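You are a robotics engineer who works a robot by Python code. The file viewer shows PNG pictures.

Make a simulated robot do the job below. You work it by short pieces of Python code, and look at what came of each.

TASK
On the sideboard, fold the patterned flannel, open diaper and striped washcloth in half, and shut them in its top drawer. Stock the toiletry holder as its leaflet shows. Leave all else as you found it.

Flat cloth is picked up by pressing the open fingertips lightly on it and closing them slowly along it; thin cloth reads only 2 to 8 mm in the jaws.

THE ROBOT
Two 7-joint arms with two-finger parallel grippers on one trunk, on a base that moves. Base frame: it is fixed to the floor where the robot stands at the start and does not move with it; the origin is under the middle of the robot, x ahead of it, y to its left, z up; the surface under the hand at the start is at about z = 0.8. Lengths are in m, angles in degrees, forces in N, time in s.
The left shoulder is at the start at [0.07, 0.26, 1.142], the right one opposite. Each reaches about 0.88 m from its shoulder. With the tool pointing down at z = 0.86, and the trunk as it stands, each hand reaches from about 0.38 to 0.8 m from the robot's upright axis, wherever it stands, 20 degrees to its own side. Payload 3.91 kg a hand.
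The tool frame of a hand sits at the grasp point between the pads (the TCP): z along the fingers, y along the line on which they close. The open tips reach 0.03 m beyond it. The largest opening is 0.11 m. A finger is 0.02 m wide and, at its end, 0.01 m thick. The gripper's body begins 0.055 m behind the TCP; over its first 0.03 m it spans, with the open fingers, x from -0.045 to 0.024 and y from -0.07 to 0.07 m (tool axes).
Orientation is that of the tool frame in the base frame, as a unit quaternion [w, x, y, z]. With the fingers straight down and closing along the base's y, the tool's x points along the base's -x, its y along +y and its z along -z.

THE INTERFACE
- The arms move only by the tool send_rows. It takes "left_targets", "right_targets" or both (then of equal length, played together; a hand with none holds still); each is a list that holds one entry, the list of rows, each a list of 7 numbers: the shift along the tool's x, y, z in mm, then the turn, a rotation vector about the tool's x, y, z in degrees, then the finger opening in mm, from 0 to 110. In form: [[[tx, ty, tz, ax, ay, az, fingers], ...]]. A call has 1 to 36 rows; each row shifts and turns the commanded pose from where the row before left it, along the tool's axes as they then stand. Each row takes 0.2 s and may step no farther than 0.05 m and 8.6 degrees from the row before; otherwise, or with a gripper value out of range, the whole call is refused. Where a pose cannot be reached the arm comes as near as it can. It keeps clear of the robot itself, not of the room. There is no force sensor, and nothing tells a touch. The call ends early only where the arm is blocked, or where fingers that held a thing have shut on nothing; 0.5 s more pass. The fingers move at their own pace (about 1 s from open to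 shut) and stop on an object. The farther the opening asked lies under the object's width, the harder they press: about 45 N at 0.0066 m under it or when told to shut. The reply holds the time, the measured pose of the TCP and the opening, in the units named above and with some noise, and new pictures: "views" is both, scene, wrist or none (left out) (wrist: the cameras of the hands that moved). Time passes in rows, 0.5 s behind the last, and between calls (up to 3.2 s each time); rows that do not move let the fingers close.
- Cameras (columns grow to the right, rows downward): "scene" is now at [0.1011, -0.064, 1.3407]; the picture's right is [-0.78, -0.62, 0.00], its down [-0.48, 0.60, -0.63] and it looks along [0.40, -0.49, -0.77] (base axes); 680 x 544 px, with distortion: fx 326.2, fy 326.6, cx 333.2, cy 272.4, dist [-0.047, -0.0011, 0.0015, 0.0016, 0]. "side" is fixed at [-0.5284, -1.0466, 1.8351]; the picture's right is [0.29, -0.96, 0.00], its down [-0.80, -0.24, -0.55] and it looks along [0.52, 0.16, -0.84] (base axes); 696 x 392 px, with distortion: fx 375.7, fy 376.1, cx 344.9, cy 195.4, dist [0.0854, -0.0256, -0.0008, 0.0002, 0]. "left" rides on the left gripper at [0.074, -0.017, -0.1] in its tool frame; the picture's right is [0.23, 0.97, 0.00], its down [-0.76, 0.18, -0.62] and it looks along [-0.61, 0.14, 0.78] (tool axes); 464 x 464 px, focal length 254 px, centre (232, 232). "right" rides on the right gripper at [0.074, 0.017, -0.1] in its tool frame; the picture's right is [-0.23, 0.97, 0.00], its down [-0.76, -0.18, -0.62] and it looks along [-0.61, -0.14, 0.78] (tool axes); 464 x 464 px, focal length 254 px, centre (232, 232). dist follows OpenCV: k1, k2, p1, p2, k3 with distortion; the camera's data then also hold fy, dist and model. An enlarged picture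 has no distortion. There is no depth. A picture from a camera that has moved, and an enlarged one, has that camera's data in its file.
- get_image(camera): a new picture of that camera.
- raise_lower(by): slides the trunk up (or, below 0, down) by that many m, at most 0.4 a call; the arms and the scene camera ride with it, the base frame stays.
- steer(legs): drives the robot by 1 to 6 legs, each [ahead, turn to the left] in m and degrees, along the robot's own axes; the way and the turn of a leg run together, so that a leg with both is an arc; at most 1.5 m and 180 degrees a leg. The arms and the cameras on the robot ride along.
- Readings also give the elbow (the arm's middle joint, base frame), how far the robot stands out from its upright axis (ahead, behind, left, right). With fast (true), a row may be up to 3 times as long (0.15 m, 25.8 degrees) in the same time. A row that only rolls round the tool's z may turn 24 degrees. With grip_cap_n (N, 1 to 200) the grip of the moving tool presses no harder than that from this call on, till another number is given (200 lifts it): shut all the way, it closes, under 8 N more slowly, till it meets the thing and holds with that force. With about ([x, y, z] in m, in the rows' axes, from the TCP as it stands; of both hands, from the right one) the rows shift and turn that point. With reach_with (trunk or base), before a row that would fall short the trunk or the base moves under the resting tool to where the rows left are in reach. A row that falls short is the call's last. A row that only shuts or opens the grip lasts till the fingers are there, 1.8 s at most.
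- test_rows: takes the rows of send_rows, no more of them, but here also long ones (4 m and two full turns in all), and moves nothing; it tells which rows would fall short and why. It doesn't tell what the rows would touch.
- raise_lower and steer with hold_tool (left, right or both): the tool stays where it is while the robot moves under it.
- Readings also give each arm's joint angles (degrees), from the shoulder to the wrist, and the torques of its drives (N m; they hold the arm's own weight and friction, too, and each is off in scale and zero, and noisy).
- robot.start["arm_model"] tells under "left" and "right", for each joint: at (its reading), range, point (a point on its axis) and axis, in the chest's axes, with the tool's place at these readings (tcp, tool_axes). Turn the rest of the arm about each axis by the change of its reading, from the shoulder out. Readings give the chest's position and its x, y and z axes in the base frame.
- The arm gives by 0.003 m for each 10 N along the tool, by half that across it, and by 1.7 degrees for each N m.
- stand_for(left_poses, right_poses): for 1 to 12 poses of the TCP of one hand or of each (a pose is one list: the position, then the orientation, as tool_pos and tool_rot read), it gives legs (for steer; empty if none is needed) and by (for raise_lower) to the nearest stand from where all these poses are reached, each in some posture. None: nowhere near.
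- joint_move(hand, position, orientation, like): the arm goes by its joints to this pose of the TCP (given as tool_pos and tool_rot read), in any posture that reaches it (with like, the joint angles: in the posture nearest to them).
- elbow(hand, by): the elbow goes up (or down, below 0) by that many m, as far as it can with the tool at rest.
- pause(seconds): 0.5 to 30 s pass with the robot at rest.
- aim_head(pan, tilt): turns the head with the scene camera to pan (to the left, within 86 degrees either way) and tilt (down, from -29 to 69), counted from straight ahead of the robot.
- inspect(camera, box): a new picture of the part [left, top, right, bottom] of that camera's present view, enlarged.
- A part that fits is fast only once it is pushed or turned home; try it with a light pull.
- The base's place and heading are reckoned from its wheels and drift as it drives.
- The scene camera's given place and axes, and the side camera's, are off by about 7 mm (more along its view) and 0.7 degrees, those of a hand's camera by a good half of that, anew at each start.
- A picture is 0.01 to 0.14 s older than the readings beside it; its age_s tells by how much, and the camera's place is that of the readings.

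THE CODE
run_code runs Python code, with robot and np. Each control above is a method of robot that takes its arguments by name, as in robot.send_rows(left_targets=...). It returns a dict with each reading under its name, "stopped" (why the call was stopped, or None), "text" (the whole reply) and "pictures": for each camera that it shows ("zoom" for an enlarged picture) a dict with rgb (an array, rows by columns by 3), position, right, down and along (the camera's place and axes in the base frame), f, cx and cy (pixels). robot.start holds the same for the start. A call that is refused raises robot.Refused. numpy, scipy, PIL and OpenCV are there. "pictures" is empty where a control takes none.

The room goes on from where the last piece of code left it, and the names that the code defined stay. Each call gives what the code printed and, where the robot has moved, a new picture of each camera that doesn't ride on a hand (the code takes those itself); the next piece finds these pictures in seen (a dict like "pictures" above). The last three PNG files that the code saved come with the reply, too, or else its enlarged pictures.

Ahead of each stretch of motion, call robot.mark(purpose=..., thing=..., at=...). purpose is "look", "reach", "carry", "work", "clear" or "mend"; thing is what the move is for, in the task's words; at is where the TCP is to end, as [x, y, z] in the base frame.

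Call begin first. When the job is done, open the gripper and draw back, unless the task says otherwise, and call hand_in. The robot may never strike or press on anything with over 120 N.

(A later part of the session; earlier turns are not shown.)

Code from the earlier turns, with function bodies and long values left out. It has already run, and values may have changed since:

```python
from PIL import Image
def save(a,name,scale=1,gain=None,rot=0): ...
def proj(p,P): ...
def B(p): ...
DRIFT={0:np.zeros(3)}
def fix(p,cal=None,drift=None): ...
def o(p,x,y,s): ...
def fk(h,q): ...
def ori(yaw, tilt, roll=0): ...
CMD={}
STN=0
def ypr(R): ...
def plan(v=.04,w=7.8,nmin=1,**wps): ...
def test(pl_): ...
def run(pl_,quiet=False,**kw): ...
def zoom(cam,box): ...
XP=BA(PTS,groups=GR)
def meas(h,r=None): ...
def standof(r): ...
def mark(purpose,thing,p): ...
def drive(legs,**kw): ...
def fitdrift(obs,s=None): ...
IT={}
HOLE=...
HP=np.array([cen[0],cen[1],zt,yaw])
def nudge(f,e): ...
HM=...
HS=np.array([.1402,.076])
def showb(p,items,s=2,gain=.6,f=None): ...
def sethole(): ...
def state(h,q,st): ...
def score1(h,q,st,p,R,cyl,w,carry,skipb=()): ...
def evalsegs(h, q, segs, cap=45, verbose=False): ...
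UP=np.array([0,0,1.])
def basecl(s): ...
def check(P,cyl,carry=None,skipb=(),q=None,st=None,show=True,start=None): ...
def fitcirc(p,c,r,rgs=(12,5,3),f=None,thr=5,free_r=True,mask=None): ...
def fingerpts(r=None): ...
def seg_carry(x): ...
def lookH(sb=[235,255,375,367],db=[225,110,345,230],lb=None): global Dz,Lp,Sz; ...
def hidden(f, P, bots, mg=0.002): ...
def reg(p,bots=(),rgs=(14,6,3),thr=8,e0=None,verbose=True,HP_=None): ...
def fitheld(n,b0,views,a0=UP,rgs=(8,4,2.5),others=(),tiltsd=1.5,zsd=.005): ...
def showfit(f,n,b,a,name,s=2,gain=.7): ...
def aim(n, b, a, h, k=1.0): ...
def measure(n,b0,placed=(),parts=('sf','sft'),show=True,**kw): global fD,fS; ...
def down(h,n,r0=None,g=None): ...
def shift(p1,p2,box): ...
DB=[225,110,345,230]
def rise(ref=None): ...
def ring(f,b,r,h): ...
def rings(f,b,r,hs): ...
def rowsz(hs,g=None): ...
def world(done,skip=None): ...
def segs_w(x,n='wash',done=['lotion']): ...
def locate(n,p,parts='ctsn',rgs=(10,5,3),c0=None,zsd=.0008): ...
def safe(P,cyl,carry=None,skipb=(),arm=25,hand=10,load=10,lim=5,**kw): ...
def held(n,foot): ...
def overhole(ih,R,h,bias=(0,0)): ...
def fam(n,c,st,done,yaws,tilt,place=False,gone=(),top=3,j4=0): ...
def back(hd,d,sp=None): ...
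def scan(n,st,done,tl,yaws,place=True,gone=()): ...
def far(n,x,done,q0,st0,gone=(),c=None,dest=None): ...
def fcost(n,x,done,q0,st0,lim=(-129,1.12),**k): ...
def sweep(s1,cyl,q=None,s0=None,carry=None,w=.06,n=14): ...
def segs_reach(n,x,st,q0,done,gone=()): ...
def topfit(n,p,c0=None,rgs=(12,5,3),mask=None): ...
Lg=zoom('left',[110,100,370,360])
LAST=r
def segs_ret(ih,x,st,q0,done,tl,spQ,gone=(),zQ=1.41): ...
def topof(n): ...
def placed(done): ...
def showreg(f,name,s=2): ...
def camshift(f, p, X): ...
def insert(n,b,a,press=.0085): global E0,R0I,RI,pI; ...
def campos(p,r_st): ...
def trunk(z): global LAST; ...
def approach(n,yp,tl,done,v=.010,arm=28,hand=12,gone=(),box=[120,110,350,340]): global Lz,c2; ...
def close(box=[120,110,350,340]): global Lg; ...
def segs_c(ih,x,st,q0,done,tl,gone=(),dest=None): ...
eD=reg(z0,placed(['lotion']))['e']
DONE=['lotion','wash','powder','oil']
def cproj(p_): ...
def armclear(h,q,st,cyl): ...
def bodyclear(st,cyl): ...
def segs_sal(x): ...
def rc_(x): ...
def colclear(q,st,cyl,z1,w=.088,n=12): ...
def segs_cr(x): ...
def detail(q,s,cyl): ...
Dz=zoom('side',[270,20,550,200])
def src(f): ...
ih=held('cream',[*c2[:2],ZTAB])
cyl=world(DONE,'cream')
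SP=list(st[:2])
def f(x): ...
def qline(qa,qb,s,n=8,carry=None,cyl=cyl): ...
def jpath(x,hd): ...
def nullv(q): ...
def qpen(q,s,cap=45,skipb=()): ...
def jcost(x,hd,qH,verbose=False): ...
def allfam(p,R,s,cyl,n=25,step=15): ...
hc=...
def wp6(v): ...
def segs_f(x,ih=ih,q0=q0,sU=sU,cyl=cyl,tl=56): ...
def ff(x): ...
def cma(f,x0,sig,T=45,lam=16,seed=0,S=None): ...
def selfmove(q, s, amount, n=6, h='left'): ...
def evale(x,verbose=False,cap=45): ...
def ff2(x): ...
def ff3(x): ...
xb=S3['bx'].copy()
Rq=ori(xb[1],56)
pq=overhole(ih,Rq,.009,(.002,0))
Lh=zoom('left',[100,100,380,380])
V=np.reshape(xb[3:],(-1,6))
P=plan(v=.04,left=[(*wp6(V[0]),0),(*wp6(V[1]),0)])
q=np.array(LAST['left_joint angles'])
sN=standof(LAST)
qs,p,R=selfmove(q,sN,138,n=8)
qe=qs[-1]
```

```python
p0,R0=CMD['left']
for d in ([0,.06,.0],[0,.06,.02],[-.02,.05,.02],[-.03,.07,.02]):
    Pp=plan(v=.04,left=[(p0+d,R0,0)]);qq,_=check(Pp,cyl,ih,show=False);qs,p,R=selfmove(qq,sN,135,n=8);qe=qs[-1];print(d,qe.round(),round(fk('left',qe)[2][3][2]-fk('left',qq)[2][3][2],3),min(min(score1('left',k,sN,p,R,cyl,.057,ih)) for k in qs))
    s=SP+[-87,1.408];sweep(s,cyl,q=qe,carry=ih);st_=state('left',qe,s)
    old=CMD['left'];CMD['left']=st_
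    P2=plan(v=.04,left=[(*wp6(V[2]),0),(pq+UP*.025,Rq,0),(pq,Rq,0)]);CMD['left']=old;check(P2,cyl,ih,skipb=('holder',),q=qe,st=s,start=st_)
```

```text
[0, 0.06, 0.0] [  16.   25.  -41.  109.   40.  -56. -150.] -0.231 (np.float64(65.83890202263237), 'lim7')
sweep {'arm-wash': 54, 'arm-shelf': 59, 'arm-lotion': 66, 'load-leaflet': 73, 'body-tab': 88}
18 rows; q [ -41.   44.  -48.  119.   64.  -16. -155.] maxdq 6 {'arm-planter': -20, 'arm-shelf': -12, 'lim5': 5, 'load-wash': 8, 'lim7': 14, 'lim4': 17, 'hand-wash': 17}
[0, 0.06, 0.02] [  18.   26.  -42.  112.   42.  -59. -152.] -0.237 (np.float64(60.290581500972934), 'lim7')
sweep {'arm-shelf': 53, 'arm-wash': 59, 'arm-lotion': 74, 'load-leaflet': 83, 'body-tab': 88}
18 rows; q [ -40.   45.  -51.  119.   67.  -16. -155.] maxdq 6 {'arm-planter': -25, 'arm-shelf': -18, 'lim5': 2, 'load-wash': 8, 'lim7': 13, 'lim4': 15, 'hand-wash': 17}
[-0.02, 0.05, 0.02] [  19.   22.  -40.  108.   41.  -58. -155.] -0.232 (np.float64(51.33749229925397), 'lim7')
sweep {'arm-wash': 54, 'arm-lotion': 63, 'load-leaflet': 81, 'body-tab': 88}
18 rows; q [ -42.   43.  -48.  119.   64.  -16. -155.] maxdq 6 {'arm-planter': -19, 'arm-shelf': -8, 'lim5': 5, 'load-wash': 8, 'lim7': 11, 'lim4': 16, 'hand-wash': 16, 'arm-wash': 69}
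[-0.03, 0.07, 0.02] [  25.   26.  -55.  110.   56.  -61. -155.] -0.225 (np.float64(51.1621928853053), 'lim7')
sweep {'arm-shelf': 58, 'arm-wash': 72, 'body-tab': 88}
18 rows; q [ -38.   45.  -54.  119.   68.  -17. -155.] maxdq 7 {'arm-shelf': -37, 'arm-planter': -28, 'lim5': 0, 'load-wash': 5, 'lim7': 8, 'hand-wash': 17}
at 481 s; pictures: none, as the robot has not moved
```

```python
for d in ([0,.025,.01],[0,.04,.0],[0,.04,.02],[0.0,.06,.01]):
  for amt in (148,160):
    Pp=plan(v=.04,left=[(p0+d,R0,0)]);qq,_=check(Pp,cyl,ih,show=False);qs,p,R=selfmove(qq,sN,amt,n=8);qe=qs[-1];print(d,amt,qe.round(),round(fk('left',qe)[2][3][2]-fk('left',qq)[2][3][2],3),min(min(score1('left',k,sN,p,R,cyl,.057,ih)) for k in qs))
    s=SP+[-87,1.408];sweep(s,cyl,q=qe,carry=ih);st_=state('left',qe,s)
    old=CMD['left'];CMD['left']=st_
    P2=plan(v=.04,left=[(*wp6(V[2]),0),(pq+UP*.025,Rq,0),(pq,Rq,0)]);CMD['left']=old;check(P2,cyl,ih,skipb=('holder',),q=qe,st=s,start=st_)
```

```text
[0, 0.025, 0.01] 148 [  14.   14.  -21.  105.   24.  -53. -157.] -0.246 (np.float64(45.15067719698516), 'lim7')
sweep {'arm-lotion': 42, 'load-leaflet': 50, 'arm-wash': 52, 'hand-leaflet': 71, 'body-tab': 88}
18 rows; q [ -54.   28.  -19.  120.   37.  -12. -160.] maxdq 6 {'lim1': 10, 'load-wash': 11, 'lim7': 14, 'lim4': 16, 'hand-wash': 17, 'arm-planter': 62, 'arm-wash': 67}
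[0, 0.025, 0.01] 160 [  12.    8.  -14.  105.   21.  -52. -164.] -0.254 (np.float64(25.215570140129927), 'lim7')
sweep {'arm-lotion': 43, 'load-leaflet': 50, 'arm-oil': 51, 'arm-chest': 69, 'hand-leaflet': 71, 'body-tab': 88}
18 rows; q [ -56.   20.   -8.  120.   25.  -11. -162.] maxdq 6 {'lim1': 8, 'lim7': 8, 'load-wash': 11, 'lim4': 16, 'hand-wash': 17, 'arm-chest': 54}
[0, 0.04, 0.0] 148 [  12.   16.  -25.  107.   28.  -53. -156.] -0.245 (np.float64(47.28000353557428), 'lim7')
sweep {'arm-lotion': 42, 'arm-wash': 48, 'load-leaflet': 57, 'hand-leaflet': 78, 'body-tab': 88}
18 rows; q [ -52.   32.  -24.  120.   43.  -13. -159.] maxdq 6 {'load-wash': 10, 'lim7': 11, 'lim1': 12, 'lim4': 17, 'hand-wash': 17, 'arm-planter': 41, 'arm-shelf': 54}
[0, 0.04, 0.0] 160 [  10.   10.  -18.  107.   25.  -51. -162.] -0.255 (np.float64(28.789997349389978), 'lim7')
sweep {'arm-lotion': 40, 'arm-oil': 53, 'load-leaflet': 57, 'arm-wash': 76, 'hand-leaflet': 78, 'body-tab': 88}
18 rows; q [ -55.   24.  -14.  120.   31.  -12. -161.] maxdq 6 {'lim1': 9, 'lim7': 9, 'load-wash': 10, 'lim4': 17, 'hand-wash': 17}
[0, 0.04, 0.02] 148 [  13.   16.  -25.  109.   30.  -56. -158.] -0.251 (np.float64(41.1439778499375), 'lim7')
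sweep {'arm-lotion': 44, 'arm-wash': 48, 'load-leaflet': 67, 'body-tab': 88, 'hand-leaflet': 88}
18 rows; q [ -52.   32.  -25.  120.   43.  -13. -159.] maxdq 6 {'load-wash': 10, 'lim7': 12, 'lim1': 12, 'lim4': 16, 'hand-wash': 17, 'arm-planter': 39, 'arm-shelf': 51, 'arm-wash': 69}
[0, 0.04, 0.02] 160 [  12.   10.  -18.  109.   27.  -55. -165.] -0.262 (np.float64(22.16789612248172), 'lim7')
sweep {'arm-lotion': 41, 'arm-oil': 54, 'load-leaflet': 67, 'arm-wash': 72, 'body-tab': 88, 'hand-leaflet': 88}
18 rows; q [ -55.   24.  -14.  120.   32.  -12. -161.] maxdq 6 {'lim7': 7, 'lim1': 9, 'load-wash': 10, 'lim4': 15, 'hand-wash': 17}
[0.0, 0.06, 0.01] 148 [  13.   20.  -33.  111.   37.  -56. -157.] -0.252 (np.float64(45.50883543430655), 'lim7')
sweep {'arm-wash': 45, 'arm-lotion': 49, 'load-leaflet': 78, 'body-tab': 88}
18 rows; q [ -47.   39.  -37.  120.   55.  -14. -157.] maxdq 6 {'arm-planter': 4, 'load-wash': 8, 'lim7': 12, 'lim5': 16, 'lim4': 16, 'arm-shelf': 17, 'hand-wash': 17, 'lim1': 18}
[0.0, 0.06, 0.01] 160 [  11.   15.  -26.  111.   34.  -55. -162.] -0.264 (np.float64(29.041478670518615), 'lim7')
sweep {'arm-lotion': 38, 'arm-wash': 53, 'load-leaflet': 78, 'body-tab': 88}
18 rows; q [ -52.   32.  -25.  120.   44.  -13. -159.] maxdq 6 {'load-wash': 8, 'lim7': 9, 'lim1': 12, 'lim4': 16, 'hand-wash': 17, 'arm-planter': 38, 'arm-shelf': 54}
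at 481 s; pictures: none, as the robot has not moved
```

```python
Pp=plan(v=.04,left=[(p0+[0,.025,.015],R0,0)]);run(Pp,quiet=True)
q=np.array(LAST['left_joint angles']);qs,p,R=selfmove(q,sN,145,n=8);dz=fk('left',qs[-1])[2][3][2]-fk('left',q)[2][3][2];print(qs[-1].round(),dz)
r=robot.elbow(hand='left',by=float(dz));LAST=r;print(r['stopped'],r['left_joint angles'],r['left_elbow'],r['left_grip_width'],(meas('left')[0]-CMD['left'][0])*1000,standof(r));print(r['text'][:300])
sweep(SP+[-87,1.408],cyl,carry=ih)
```

```text
[  14.   16.  -23.  107.   26.  -55. -156.] -0.24557542345636235
None [14.3, 17.0, -24.2, 106.7, 26.3, -54.9, -155.0] [0.045, -0.718, 1.061] 0.0559 [-0.9548  3.1325  0.8958] [0.060705840578322824, -0.3313617184539026, -112.02258580263799, 1.4085]
t: 484.9
left_tool_pos: [-0.3223, -0.9757, 1.0795]
left_tool_rot: [-0.51, -0.471, 0.697, -0.176]
left_grip_width: 0.0559
left_joint angles: [14.3, 17.0, -24.2, 106.7, 26.3, -54.9, -155.0]
left_joint torques: [14.58, 3.44, 3.4, 10.68, 0.19, 1.5, -0.02]
left_elbow: [0.045, -0.718, 1.061]
right_tool_po
sweep {'arm-lotion': 47, 'arm-wash': 47, 'load-leaflet': 54, 'hand-leaflet': 75, 'body-tab': 88}
at 485 s; pictures: scene, side
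```

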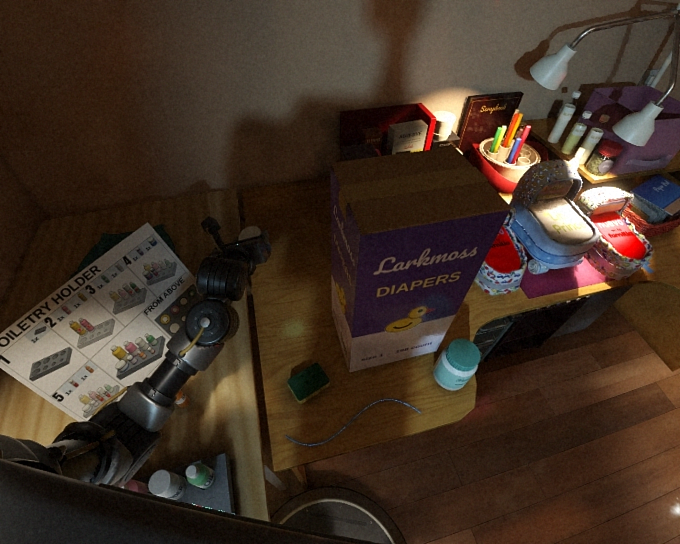

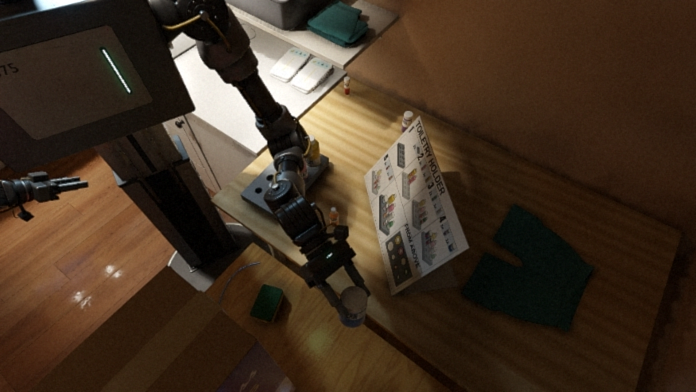

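```python
Sp=drive([(0,25)]);print(standof(LAST),STN,DRIFT[STN],list(XP))
f=fix(Sp)
names=[k for k in ('lTR','lBR','lBL','lTL','sponge','shelf') if k in XP]
for k in names:print(k,proj(f,XP[k])[0].round(1))
for i in range(4):print('hc',i,proj(f,B(hc[i]))[0].round(1))
for k in DONE:print(k,proj(f,topof(k))[0].round(1))
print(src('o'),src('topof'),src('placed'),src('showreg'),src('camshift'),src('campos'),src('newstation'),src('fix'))
save(Sp['rgb'],'a.png',2,.6)
```

```text
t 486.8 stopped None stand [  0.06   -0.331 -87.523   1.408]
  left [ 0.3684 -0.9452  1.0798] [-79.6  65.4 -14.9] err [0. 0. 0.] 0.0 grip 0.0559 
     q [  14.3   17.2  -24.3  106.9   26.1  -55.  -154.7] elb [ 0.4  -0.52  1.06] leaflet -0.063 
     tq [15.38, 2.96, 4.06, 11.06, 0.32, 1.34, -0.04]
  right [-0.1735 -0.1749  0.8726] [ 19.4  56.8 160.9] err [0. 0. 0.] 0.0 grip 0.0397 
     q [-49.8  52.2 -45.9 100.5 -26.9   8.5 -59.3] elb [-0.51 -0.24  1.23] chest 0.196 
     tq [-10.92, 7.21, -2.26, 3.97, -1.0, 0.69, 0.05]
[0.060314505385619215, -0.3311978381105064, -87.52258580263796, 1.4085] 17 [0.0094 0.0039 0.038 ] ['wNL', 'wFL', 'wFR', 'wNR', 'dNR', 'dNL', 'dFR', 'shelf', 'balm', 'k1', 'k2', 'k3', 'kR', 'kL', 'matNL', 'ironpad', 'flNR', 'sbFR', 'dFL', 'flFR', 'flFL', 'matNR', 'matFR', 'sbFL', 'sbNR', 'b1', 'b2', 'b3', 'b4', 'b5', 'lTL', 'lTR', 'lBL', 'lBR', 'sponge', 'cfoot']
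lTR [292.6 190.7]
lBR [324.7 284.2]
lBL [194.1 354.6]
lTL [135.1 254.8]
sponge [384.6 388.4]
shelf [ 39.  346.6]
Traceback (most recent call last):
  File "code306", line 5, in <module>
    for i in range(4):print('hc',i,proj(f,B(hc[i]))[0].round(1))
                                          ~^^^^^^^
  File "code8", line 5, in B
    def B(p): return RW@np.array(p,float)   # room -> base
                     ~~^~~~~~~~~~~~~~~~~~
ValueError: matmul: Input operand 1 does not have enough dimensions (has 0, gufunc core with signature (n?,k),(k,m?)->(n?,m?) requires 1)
at 487 s; pictures: scene, side
```

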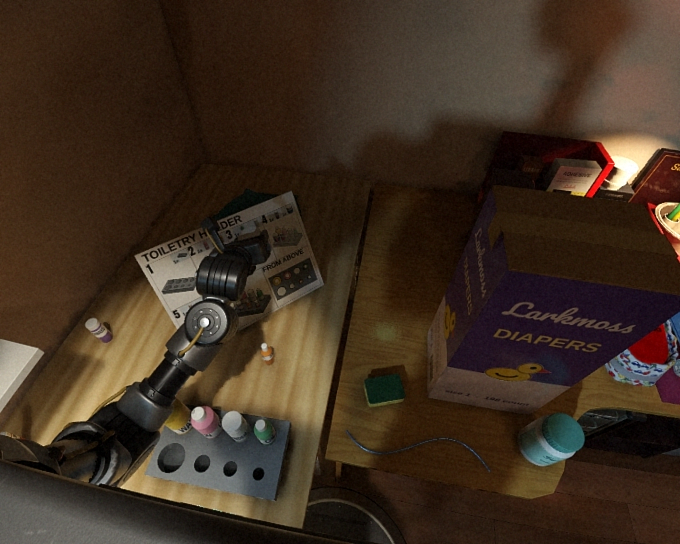

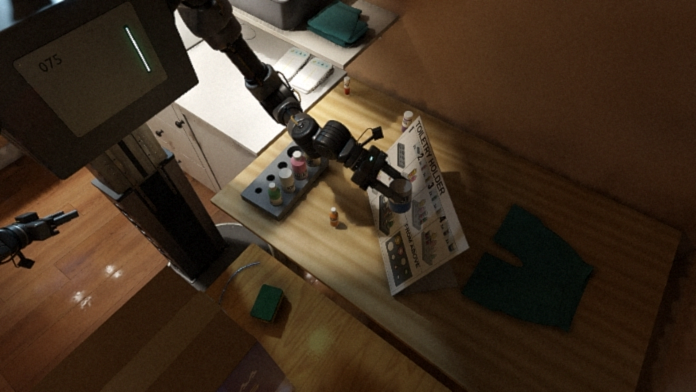

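```python
for k in DONE:print(k,proj(f,topof(k))[0].round(1))
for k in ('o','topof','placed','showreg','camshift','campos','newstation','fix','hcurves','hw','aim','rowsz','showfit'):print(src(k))
print(HM,HS,HP)
for k in ('cream','swabs','saline','balm'):print(k,proj(f,B([*HOLE[k],HP[2]]))[0].round(1))
save(Sp['rgb'][170:520,0:420],'a.png',3,.6)
```

```text
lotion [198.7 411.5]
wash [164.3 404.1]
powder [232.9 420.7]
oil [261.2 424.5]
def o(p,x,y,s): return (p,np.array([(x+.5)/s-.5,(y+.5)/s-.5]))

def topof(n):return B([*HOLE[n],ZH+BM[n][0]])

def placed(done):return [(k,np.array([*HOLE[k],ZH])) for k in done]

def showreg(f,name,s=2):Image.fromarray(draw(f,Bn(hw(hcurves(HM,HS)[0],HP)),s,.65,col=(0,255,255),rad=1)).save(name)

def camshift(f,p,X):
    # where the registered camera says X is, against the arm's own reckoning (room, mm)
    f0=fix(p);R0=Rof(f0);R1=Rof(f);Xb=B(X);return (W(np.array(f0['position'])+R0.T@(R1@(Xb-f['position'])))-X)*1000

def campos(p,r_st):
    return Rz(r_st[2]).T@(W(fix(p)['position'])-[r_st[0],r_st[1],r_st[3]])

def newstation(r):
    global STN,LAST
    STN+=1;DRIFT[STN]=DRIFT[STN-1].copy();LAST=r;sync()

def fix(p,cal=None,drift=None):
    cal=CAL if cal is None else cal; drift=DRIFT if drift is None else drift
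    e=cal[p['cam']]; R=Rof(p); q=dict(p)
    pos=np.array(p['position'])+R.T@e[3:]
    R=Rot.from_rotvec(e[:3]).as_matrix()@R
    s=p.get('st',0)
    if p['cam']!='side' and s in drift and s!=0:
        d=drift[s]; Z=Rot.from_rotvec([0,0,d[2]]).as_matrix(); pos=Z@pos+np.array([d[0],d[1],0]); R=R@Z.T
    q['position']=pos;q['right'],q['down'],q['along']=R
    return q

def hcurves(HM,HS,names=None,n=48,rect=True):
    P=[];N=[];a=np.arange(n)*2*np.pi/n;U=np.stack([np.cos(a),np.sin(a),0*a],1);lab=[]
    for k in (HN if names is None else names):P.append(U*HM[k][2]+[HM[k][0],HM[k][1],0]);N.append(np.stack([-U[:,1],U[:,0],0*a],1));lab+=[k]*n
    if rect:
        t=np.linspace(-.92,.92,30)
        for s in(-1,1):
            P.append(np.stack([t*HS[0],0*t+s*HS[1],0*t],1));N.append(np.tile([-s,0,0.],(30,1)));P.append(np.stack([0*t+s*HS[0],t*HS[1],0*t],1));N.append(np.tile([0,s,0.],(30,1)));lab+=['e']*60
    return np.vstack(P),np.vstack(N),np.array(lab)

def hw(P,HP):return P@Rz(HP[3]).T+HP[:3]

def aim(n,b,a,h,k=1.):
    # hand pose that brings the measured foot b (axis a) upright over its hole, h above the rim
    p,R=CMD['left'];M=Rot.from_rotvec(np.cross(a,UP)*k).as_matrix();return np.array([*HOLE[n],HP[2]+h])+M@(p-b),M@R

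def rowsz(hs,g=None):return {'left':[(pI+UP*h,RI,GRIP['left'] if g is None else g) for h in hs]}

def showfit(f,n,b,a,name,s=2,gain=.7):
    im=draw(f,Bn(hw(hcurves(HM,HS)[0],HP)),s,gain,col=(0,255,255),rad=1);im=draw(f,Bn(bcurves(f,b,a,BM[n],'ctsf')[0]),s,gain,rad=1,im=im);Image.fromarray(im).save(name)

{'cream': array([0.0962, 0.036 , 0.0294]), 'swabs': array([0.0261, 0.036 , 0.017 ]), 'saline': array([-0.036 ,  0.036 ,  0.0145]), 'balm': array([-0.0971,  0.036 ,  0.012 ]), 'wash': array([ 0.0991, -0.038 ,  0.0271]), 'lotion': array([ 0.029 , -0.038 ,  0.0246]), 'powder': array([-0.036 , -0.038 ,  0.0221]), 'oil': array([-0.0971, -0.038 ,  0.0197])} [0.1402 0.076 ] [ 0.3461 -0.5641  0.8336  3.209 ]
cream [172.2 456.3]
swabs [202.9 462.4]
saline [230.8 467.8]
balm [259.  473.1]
at 487 s; pictures: a.png
```

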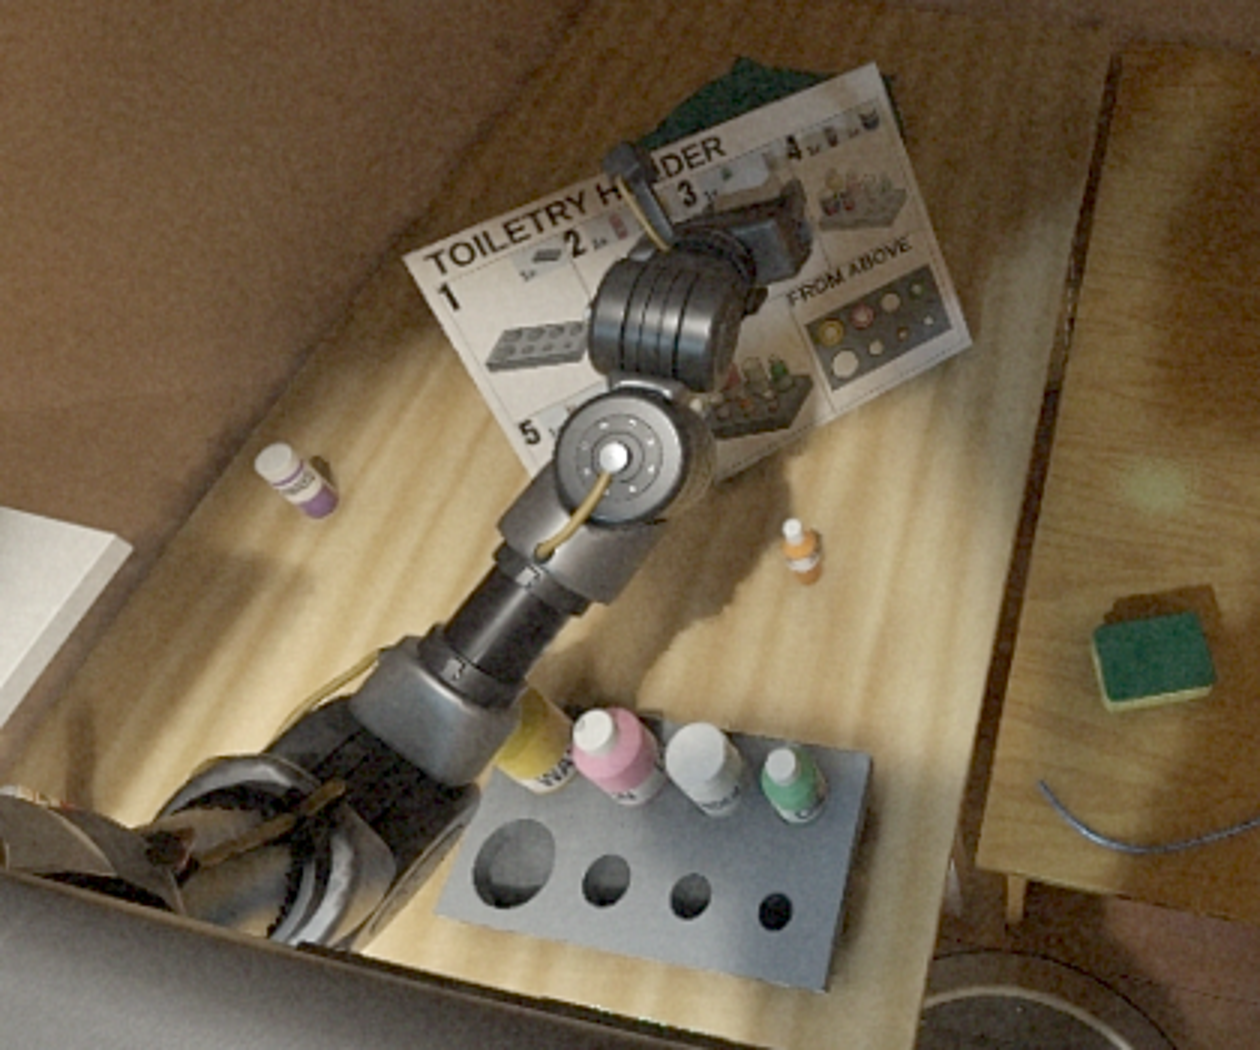

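```python
O=lambda x,y:o(Sp,x,y+510,3)
hp=lambda k:B([*HOLE[k],HP[2]])
fitdrift([('lTR',O(874,62)),('lBR',O(972,342)),('lTL',O(402,257)),('shelf',O(115,535)),('sponge',O(1154,658)),(hp('cream'),O(513,863)),(hp('swabs'),O(605,880)),(hp('saline'),O(690,896)),(hp('balm'),O(775,912)),(topof('lotion'),O(594,727)),(topof('powder'),O(695,752)),(topof('oil'),O(782,762))])
Sz=zoom('scene',[135,385,305,521]);fS0=reg(Sz,placed(DONE));showreg(fS0,'a.png',1.6);print(camshift(fS0,Sz,np.array([*HOLE['cream'],HP[2]])))
Sw=zoom('scene',[70,305,130,353]);x=locate('swabs',Sw);save(showb(Sw,{'swabs':x},s=1.2),'b.png')
print(basecl(standof(LAST)))
```

```text
drift [0.009  0.0037] 2.019910122236585 res [ 0.3  0.5 -0.1  0.6 -0.1 -0.1 -0.7 -0.6 -0.7 -0.7  0.5 -0.5  0.5 -0.1  0.2 -0.1  0.1 -0.2 -0.2  0.   0.4  0.7 -0.2  1.1] stand [  0.059  -0.332 -87.68    1.408]
  reg scene rot [-0.08 -0.09 -0.24] mm [ 0.1  1.  -1. ] in 269 / 279 med 0.15
[-0.6471  1.1168 -0.7784]
  located swabs [ 0.785  -0.7597  0.798 ] moved [-4.   0.3  0. ] n 68 med 0.49
{'sb': 0.054, 'leg': 0.062, 'desk': 0.025}
at 487 s; pictures: a.png, b.png
```

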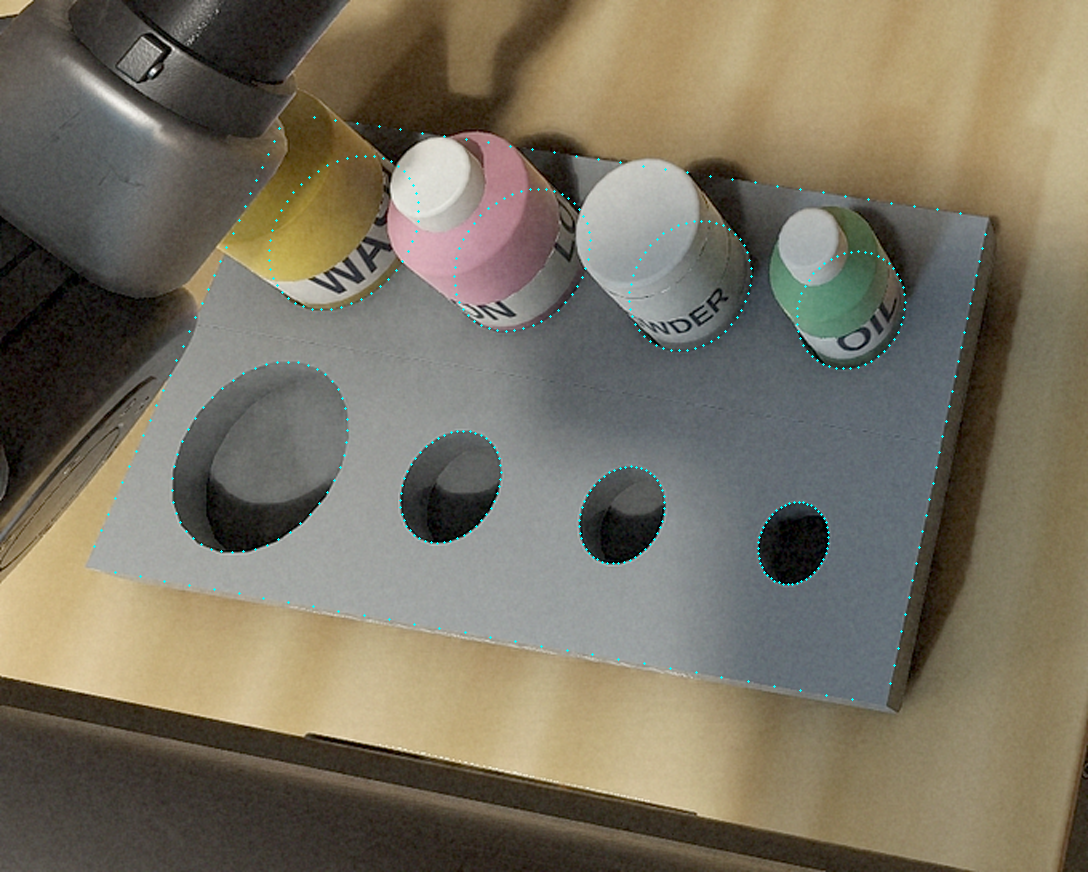

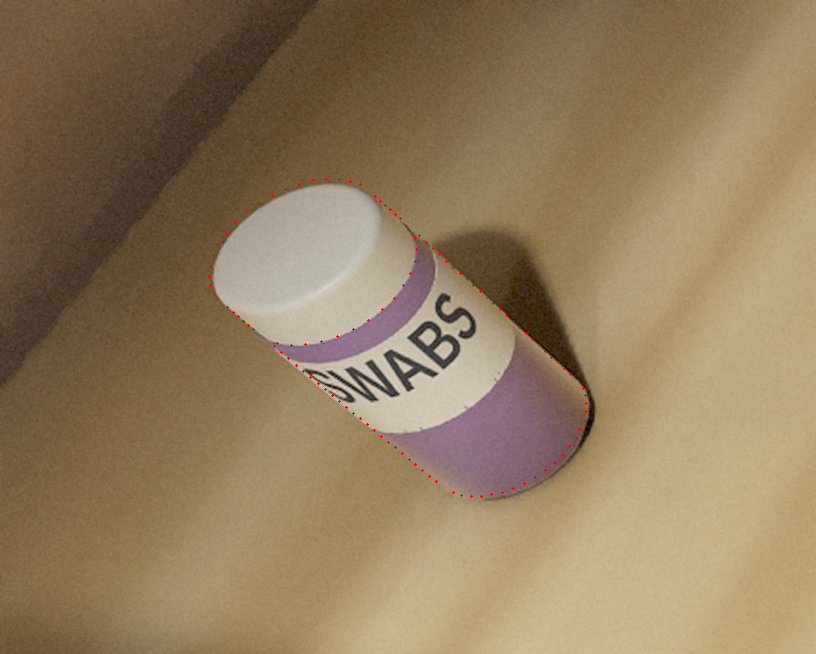

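```python
IT['swabs'][:2]=x[:2]
st=standof(LAST);SP=list(st[:2]);qA=np.array(LAST['left_joint angles'])
def segs_g(x):
    V=np.reshape(x[1:],(-1,6));Rq=ori(x[0],56);pq=overhole(ih,Rq,.009);cy=[(a,b,c+(.008 if a=='wash' else 0),d+(.008 if a=='wash' else 0)) for a,b,c,d in cyl]
    return [dict(name='in',st=st,cyl=cy,w=.057,n=16,wps=[wp6(V[0]),wp6(V[1])],carry=ih),dict(name='hover',st=st,cyl=cyl,w=.057,n=5,wps=[(pq+UP*.02,Rq),(pq,Rq)],carry=ih,skipb=('holder',)),dict(name='insert',st=st,cyl=cyl,w=.065,n=1,wps=[(pq-UP*.036,Rq)])]
def fg(x):
    V=np.reshape(x[1:],(-1,6));return evalsegs('left',qA,segs_g(x),cap=50)[0]+(np.clip(abs(V[:,4]-56)-22,0,None)**2).sum()*.2+(np.clip(abs(V[:,5])-16,0,None)**2).sum()*.2
x0=np.r_[-72,[.46,-.70,1.02,-62,66,-15],V[2]]
S4=cma(fg,x0,np.r_[5,[.025,.03,.02,7,5,4]*2],T=70);xg=S4['bx'];print(S4['k'],S4['bf'],xg.round(3));evalsegs('left',qA,segs_g(xg),verbose=True)
Vg=np.reshape(xg[1:],(-1,6));Rq=ori(xg[0],56);pq=overhole(ih,Rq,.009,(0,0.001))
P=plan(v=.035,left=[(*wp6(Vg[0]),0),(*wp6(Vg[1]),0),(pq+UP*.02,Rq,0),(pq,Rq,0)]);check(P,cyl,ih,skipb=('holder',));test(P)
```

```text
90 16.063928991280648 [-74.392   0.504  -0.761   1.03  -63.929  74.216 -15.918   0.58   -0.528   0.916 -37.676  50.27  -16.193]
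    in [-87.68   1.41] [ -44.   27.   -7.  119.   52.  -43. -133.] worst 48 lim7 elb [ 0.48 -0.17  1.14]
    hover [-87.68   1.41] [ -53.   31.  -24.  120.   44.  -13. -159.] worst 37 lim7 elb [ 0.5  -0.14  1.19]
    insert [-87.68   1.41] [ -49.   29.  -25.  112.   42.   -9. -155.] worst 50 lim7 elb [ 0.49 -0.15  1.17]
23 rows; q [ -53.   30.  -23.  120.   43.  -12. -159.] maxdq 7 {'lim1': 11, 'lim7': 16, 'hand-wash': 16, 'load-wash': 19, 'lim4': 22, 'hand-shelf': 32, 'load-tab': 36, 'hand-lotion': 38, 'arm-shelf': 49, 'arm-planter': 49, 'arm-wash': 66}
test: every row is in reach
at 487 s; pictures: scene, side
```

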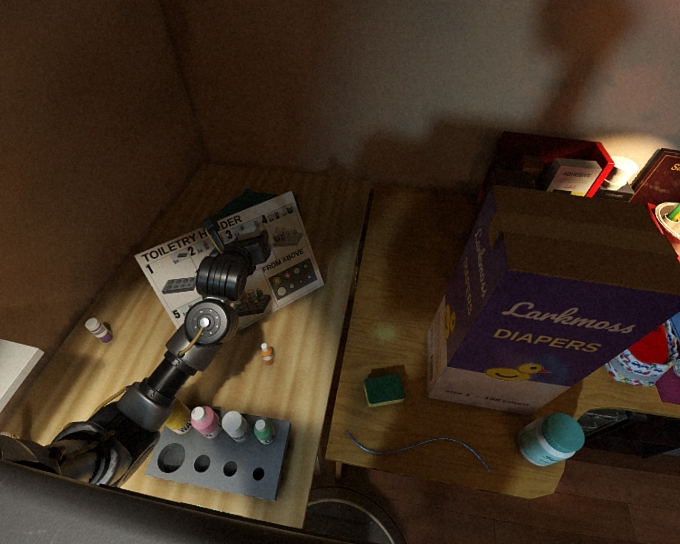

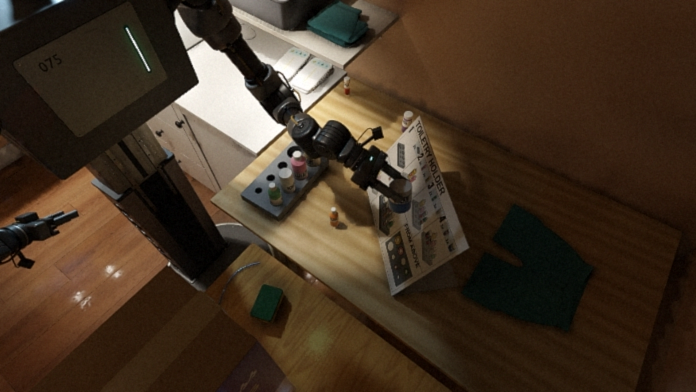

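```python
R_=P['left'];qq=qA.copy();stt=CMD['left']
for i,rw in enumerate(R_):
    qq,W_=check({'left':[rw]},cyl,ih,q=qq,show=False,start=stt);stt=rw[:2];print(i,rw[0].round(3),qq.round(),{k:round(v) for k,v in W_.items() if v<(70 if k[:3]=='arm' else 40)})
mark('carry','cream',pq)
run({'left':R_[:14]},quiet=True);print(LAST['left_joint angles'],LAST['left_grip_width'],standof(LAST));check({'left':R_[14:]},cyl,ih,skipb=('holder',))
```

```text
0 [ 0.377 -0.934  1.078] [  12.   19.  -24.  109.   28.  -54. -155.] {'arm-wash': 66, 'lim7': 17}
1 [ 0.4   -0.909  1.073] [   8.   21.  -23.  112.   31.  -52. -156.] {'lim7': 16}
2 [ 0.422 -0.884  1.067] [   4.   22.  -22.  114.   34.  -50. -156.] {'lim7': 16}
3 [ 0.444 -0.858  1.06 ] [  -1.   24.  -20.  117.   36.  -47. -156.] {'lim7': 16}
4 [ 0.463 -0.831  1.052] [  -6.   25.  -19.  118.   39.  -43. -155.] {'arm-shelf': 62, 'lim7': 16}
5 [ 0.481 -0.803  1.044] [ -11.   26.  -17.  119.   41.  -39. -154.] {'arm-shelf': 56, 'lim7': 17}
6 [ 0.497 -0.775  1.034] [ -16.   27.  -16.  120.   43.  -35. -153.] {'arm-shelf': 53, 'lim7': 18}
7 [ 0.511 -0.745  1.024] [ -20.   27.  -15.  121.   45.  -33. -152.] {'arm-shelf': 52, 'lim7': 19}
8 [ 0.523 -0.716  1.011] [ -24.   27.  -14.  122.   47.  -34. -151.] {'arm-shelf': 52, 'lim7': 20}
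9 [ 0.534 -0.686  0.997] [ -28.   27.  -12.  122.   48.  -34. -149.] {'arm-shelf': 51, 'lim7': 22, 'lim4': 22}
10 [ 0.544 -0.657  0.982] [ -32.   27.  -11.  122.   49.  -34. -146.] {'arm-shelf': 50, 'hand-wash': 31, 'lim4': 22}
11 [ 0.553 -0.628  0.967] [ -35.   27.  -11.  122.   50.  -34. -143.] {'arm-shelf': 49, 'hand-wash': 22, 'lim4': 22}
12 [ 0.562 -0.599  0.951] [ -39.   27.  -10.  121.   50.  -34. -140.] {'arm-shelf': 49, 'hand-wash': 21, 'lim4': 23}
13 [ 0.57  -0.57   0.936] [ -42.   27.   -9.  119.   50.  -35. -136.] {'arm-shelf': 49, 'hand-wash': 26, 'lim4': 24, 'lim1': 24}
14 [ 0.578 -0.54   0.921] [ -44.   27.   -8.  119.   50.  -38. -133.] {'arm-shelf': 52, 'hand-wash': 31, 'lim1': 22, 'hand-shelf': 32}
15 [ 0.578 -0.526  0.917] [ -46.   28.   -8.  119.   50.  -40. -133.] {'arm-shelf': 52, 'hand-shelf': 34, 'lim1': 20, 'load-tab': 36}
16 [ 0.561 -0.52   0.918] [ -49.   29.  -10.  120.   49.  -35. -135.] {'arm-shelf': 51, 'hand-shelf': 36, 'lim1': 17, 'load-tab': 37}
17 [ 0.532 -0.516  0.921] [ -51.   28.  -13.  121.   49.  -29. -141.] {'arm-shelf': 53, 'lim1': 15, 'load-tab': 39, 'load-holder': 27}
18 [ 0.499 -0.512  0.925] [ -52.   27.  -16.  123.   48.  -24. -147.] {'arm-shelf': 61, 'hand-wash': 27, 'lim1': 14, 'load-holder': 11}
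19 [ 0.467 -0.51   0.928] [ -53.   27.  -19.  124.   47.  -20. -154.] {'arm-planter': 68, 'hand-wash': 16, 'lim1': 13, 'load-holder': 10}
20 [ 0.444 -0.508  0.93 ] [ -54.   28.  -22.  124.   46.  -16. -159.] {'arm-planter': 66, 'hand-wash': 19, 'lim1': 12, 'load-holder': 13}
21 [ 0.436 -0.508  0.928] [ -55.   31.  -23.  123.   43.  -14. -160.] {'arm-planter': 49, 'hand-wash': 32, 'lim1': 11, 'load-holder': 13, 'hand-lotion': 39}
22 [ 0.436 -0.508  0.911] [ -53.   30.  -23.  120.   43.  -12. -159.] {'arm-planter': 50, 'hand-lotion': 38, 'lim1': 12, 'load-holder': -4}
[-41.4, 27.5, -9.2, 119.3, 49.9, -35.0, -136.0] 0.0559 [0.059600249306570485, -0.33189582451326394, -87.78008987776343, 1.4085]
9 rows; q [ -53.   30.  -23.  120.   43.  -12. -159.] maxdq 7 {'lim1': 11, 'hand-wash': 16, 'load-wash': 19, 'hand-shelf': 32, 'load-tab': 36, 'hand-lotion': 38, 'arm-planter': 49, 'arm-shelf': 50}
at 490 s; pictures: scene, side
```

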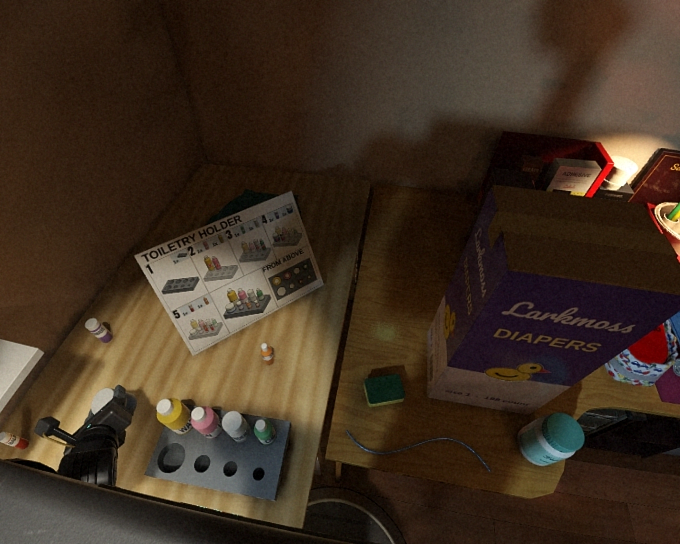

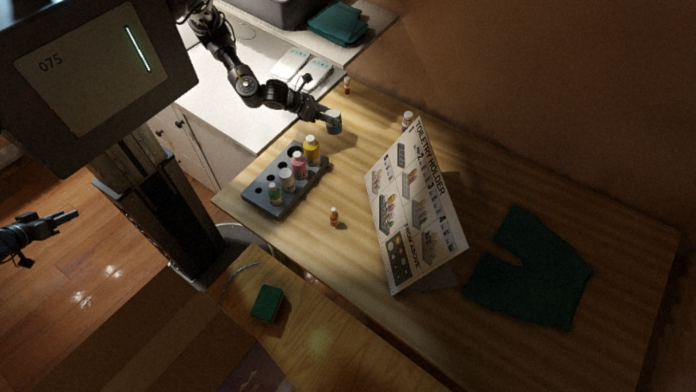

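```python
print(DB,np.round(eD*1000,2))
Dz0=zoom('side',DB);fD0=reg(Dz0,placed(DONE));print(np.round(fD0['e']*1000,2));eD0=fD0['e']
Sb=zoom('scene',[0,415,50,455]);xbalm=locate('balm',Sb);save(showb(Sb,{'balm':xbalm},s=1.),'d.png')
Sz0=zoom('scene',[135,385,305,521]);fS0=reg(Sz0,placed(DONE));eS0=fS0['e']
run({'left':R_[14:]},quiet=True);print(LAST['left_joint angles'],LAST['left_grip_width'],standof(LAST))
lookH(sb=[135,385,305,521],db=DB)
```

```text
[225, 110, 345, 230] [ 0.73  0.88  0.74  1.92 -1.75  4.41]
  reg side rot [0.02 0.06 0.05] mm [ 2.2 -1.2  4.6] in 271 / 273 med 0.16
[ 0.26  1.12  0.83  2.24 -1.18  4.59]
  located balm [ 0.816  -0.465   0.7982] moved [-4.   1.   0.2] n 45 med 0.83
  reg scene rot [-0.08 -0.14 -0.24] mm [-0.4  1.1 -1.3] in 274 / 283 med 0.16
[-53.2, 30.0, -22.5, 119.8, 41.7, -12.4, -158.5] 0.0559 [0.05950461598712106, -0.3313949709735829, -87.78008987776343, 1.4085]
at 493 s; pictures: scene, side, a.png, b.png, c.png
```

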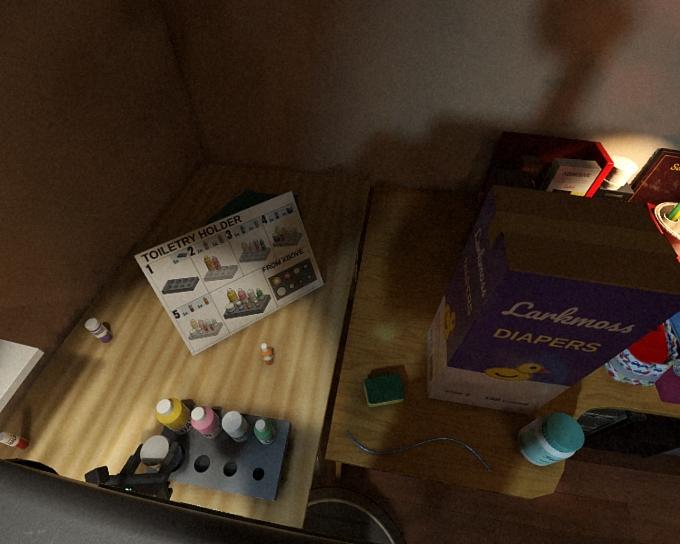

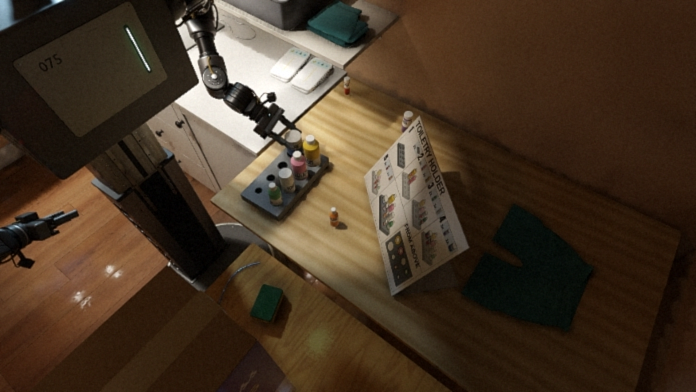

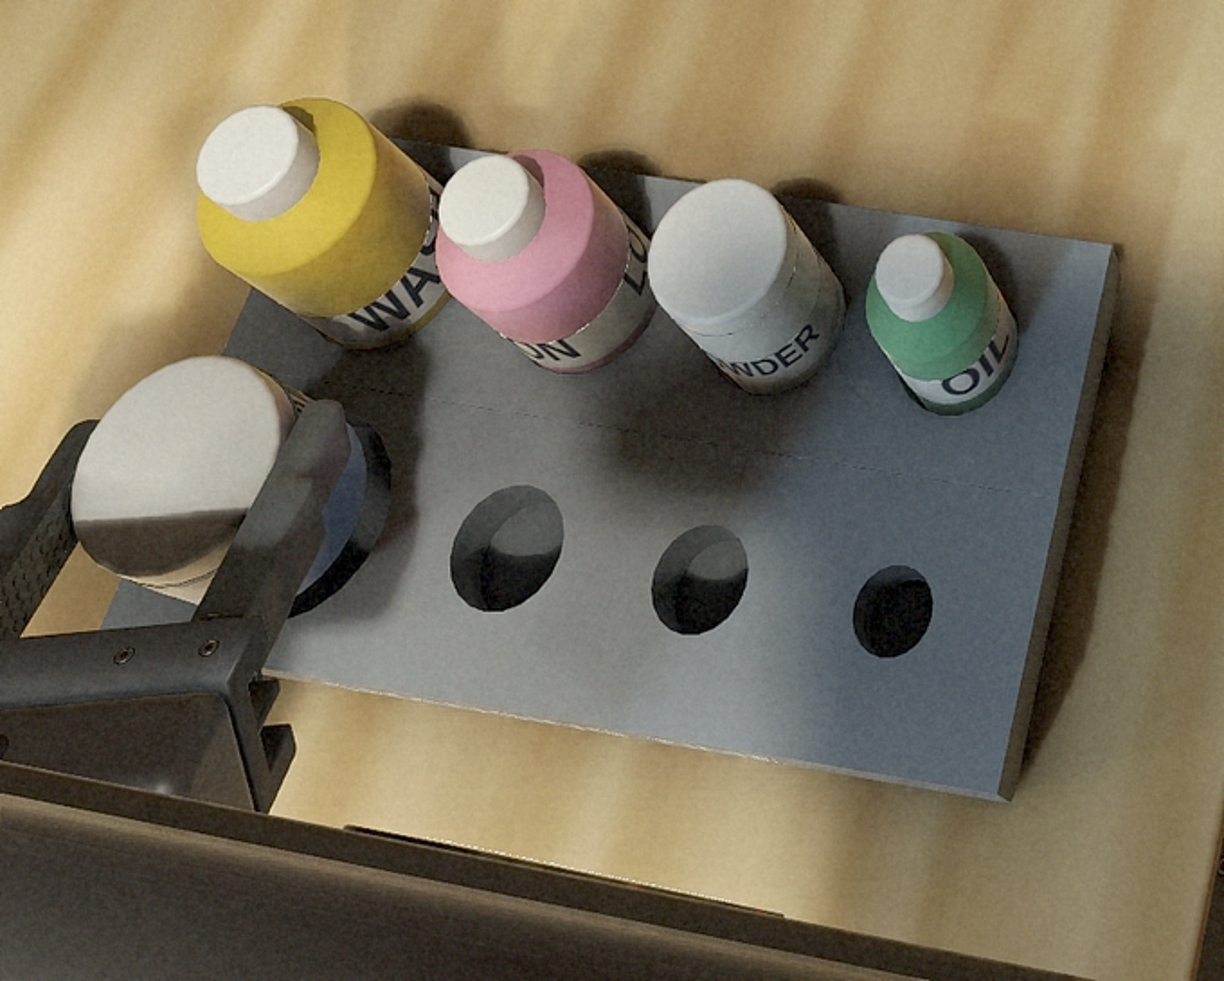

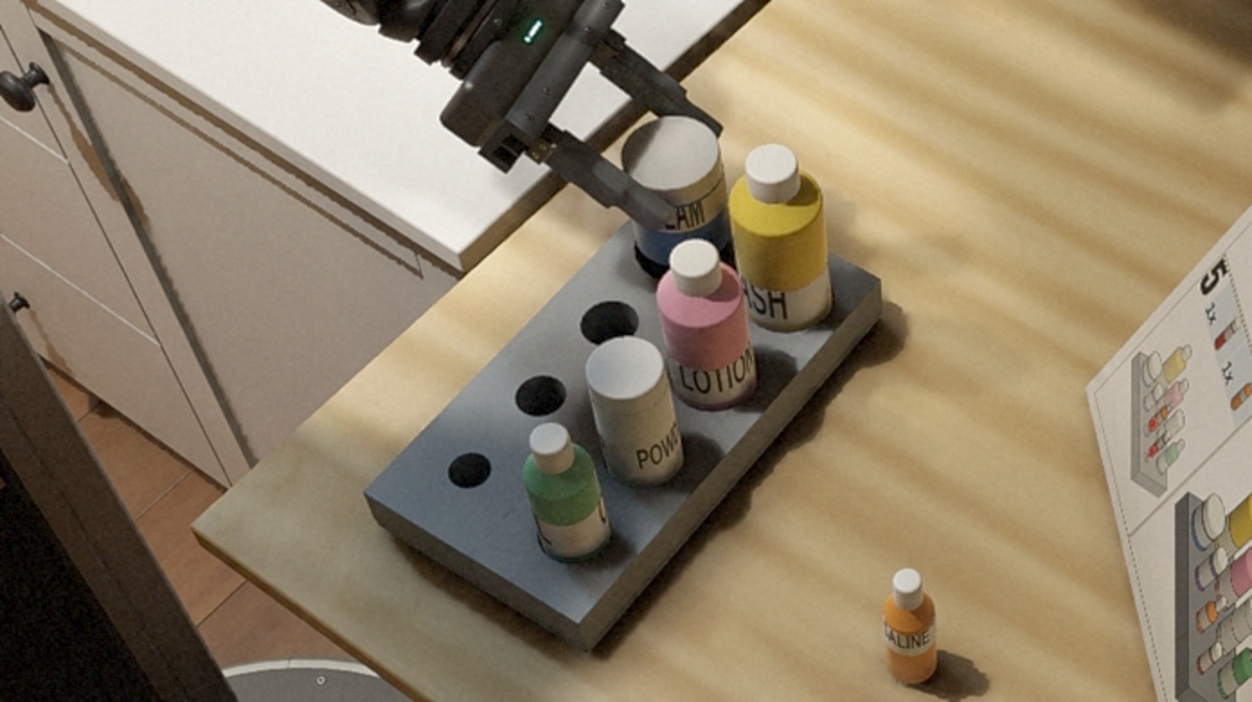

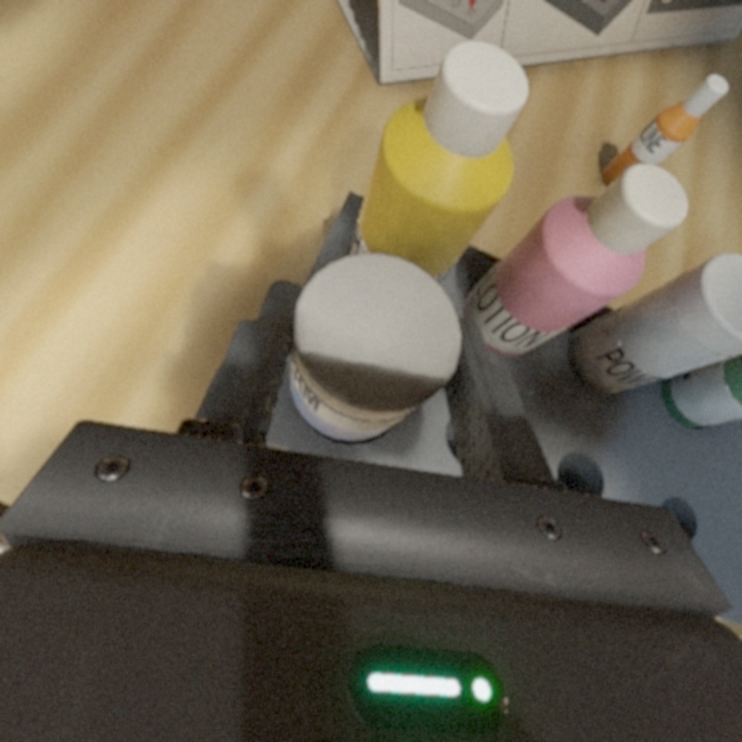

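```python
p,R=meas('left');b0=p+R@ih[1][0];print(((b0-[*HOLE['cream'],HP[2]])*1000).round(1),R@ih[1][1])
b,a=measure('cream',b0,DONE,parts=('sft','sft'))
b2,a2=fitheld('cream',b0,[(nudge(fix(Sz),eS0),'sft'),(nudge(fix(Dz),eD0),'sft')],others=placed(DONE))
def crop(name,box,s=2):
    im=Image.open(name).crop(box);im.resize((im.width*s,im.height*s),Image.BICUBIC).save(name)
crop('a.png',(40,320,460,680),3);crop('b.png',(560,80,800,320),4)
```

```text
[1.  0.8 9. ] [0.0016 0.0051 1.    ]
  reg scene rot [-0.05 -0.1  -0.26] mm [ 0.3  0.5 -0.8] in 220 / 230 med 0.15
  reg side rot [0.   0.04 0.03] mm [ 1.9 -0.8  4.2] in 233 / 236 med 0.14
  foot-hole mm [1.8 0.5 9.6] lean deg [1.07 0.93] sd [0.23 0.14 0.33] med 0.24
  foot-hole mm [2.  0.9 9.1] lean deg [1.17 1.01] sd [0.23 0.14 0.33] med 0.25
at 493 s; pictures: a.png, b.png
```

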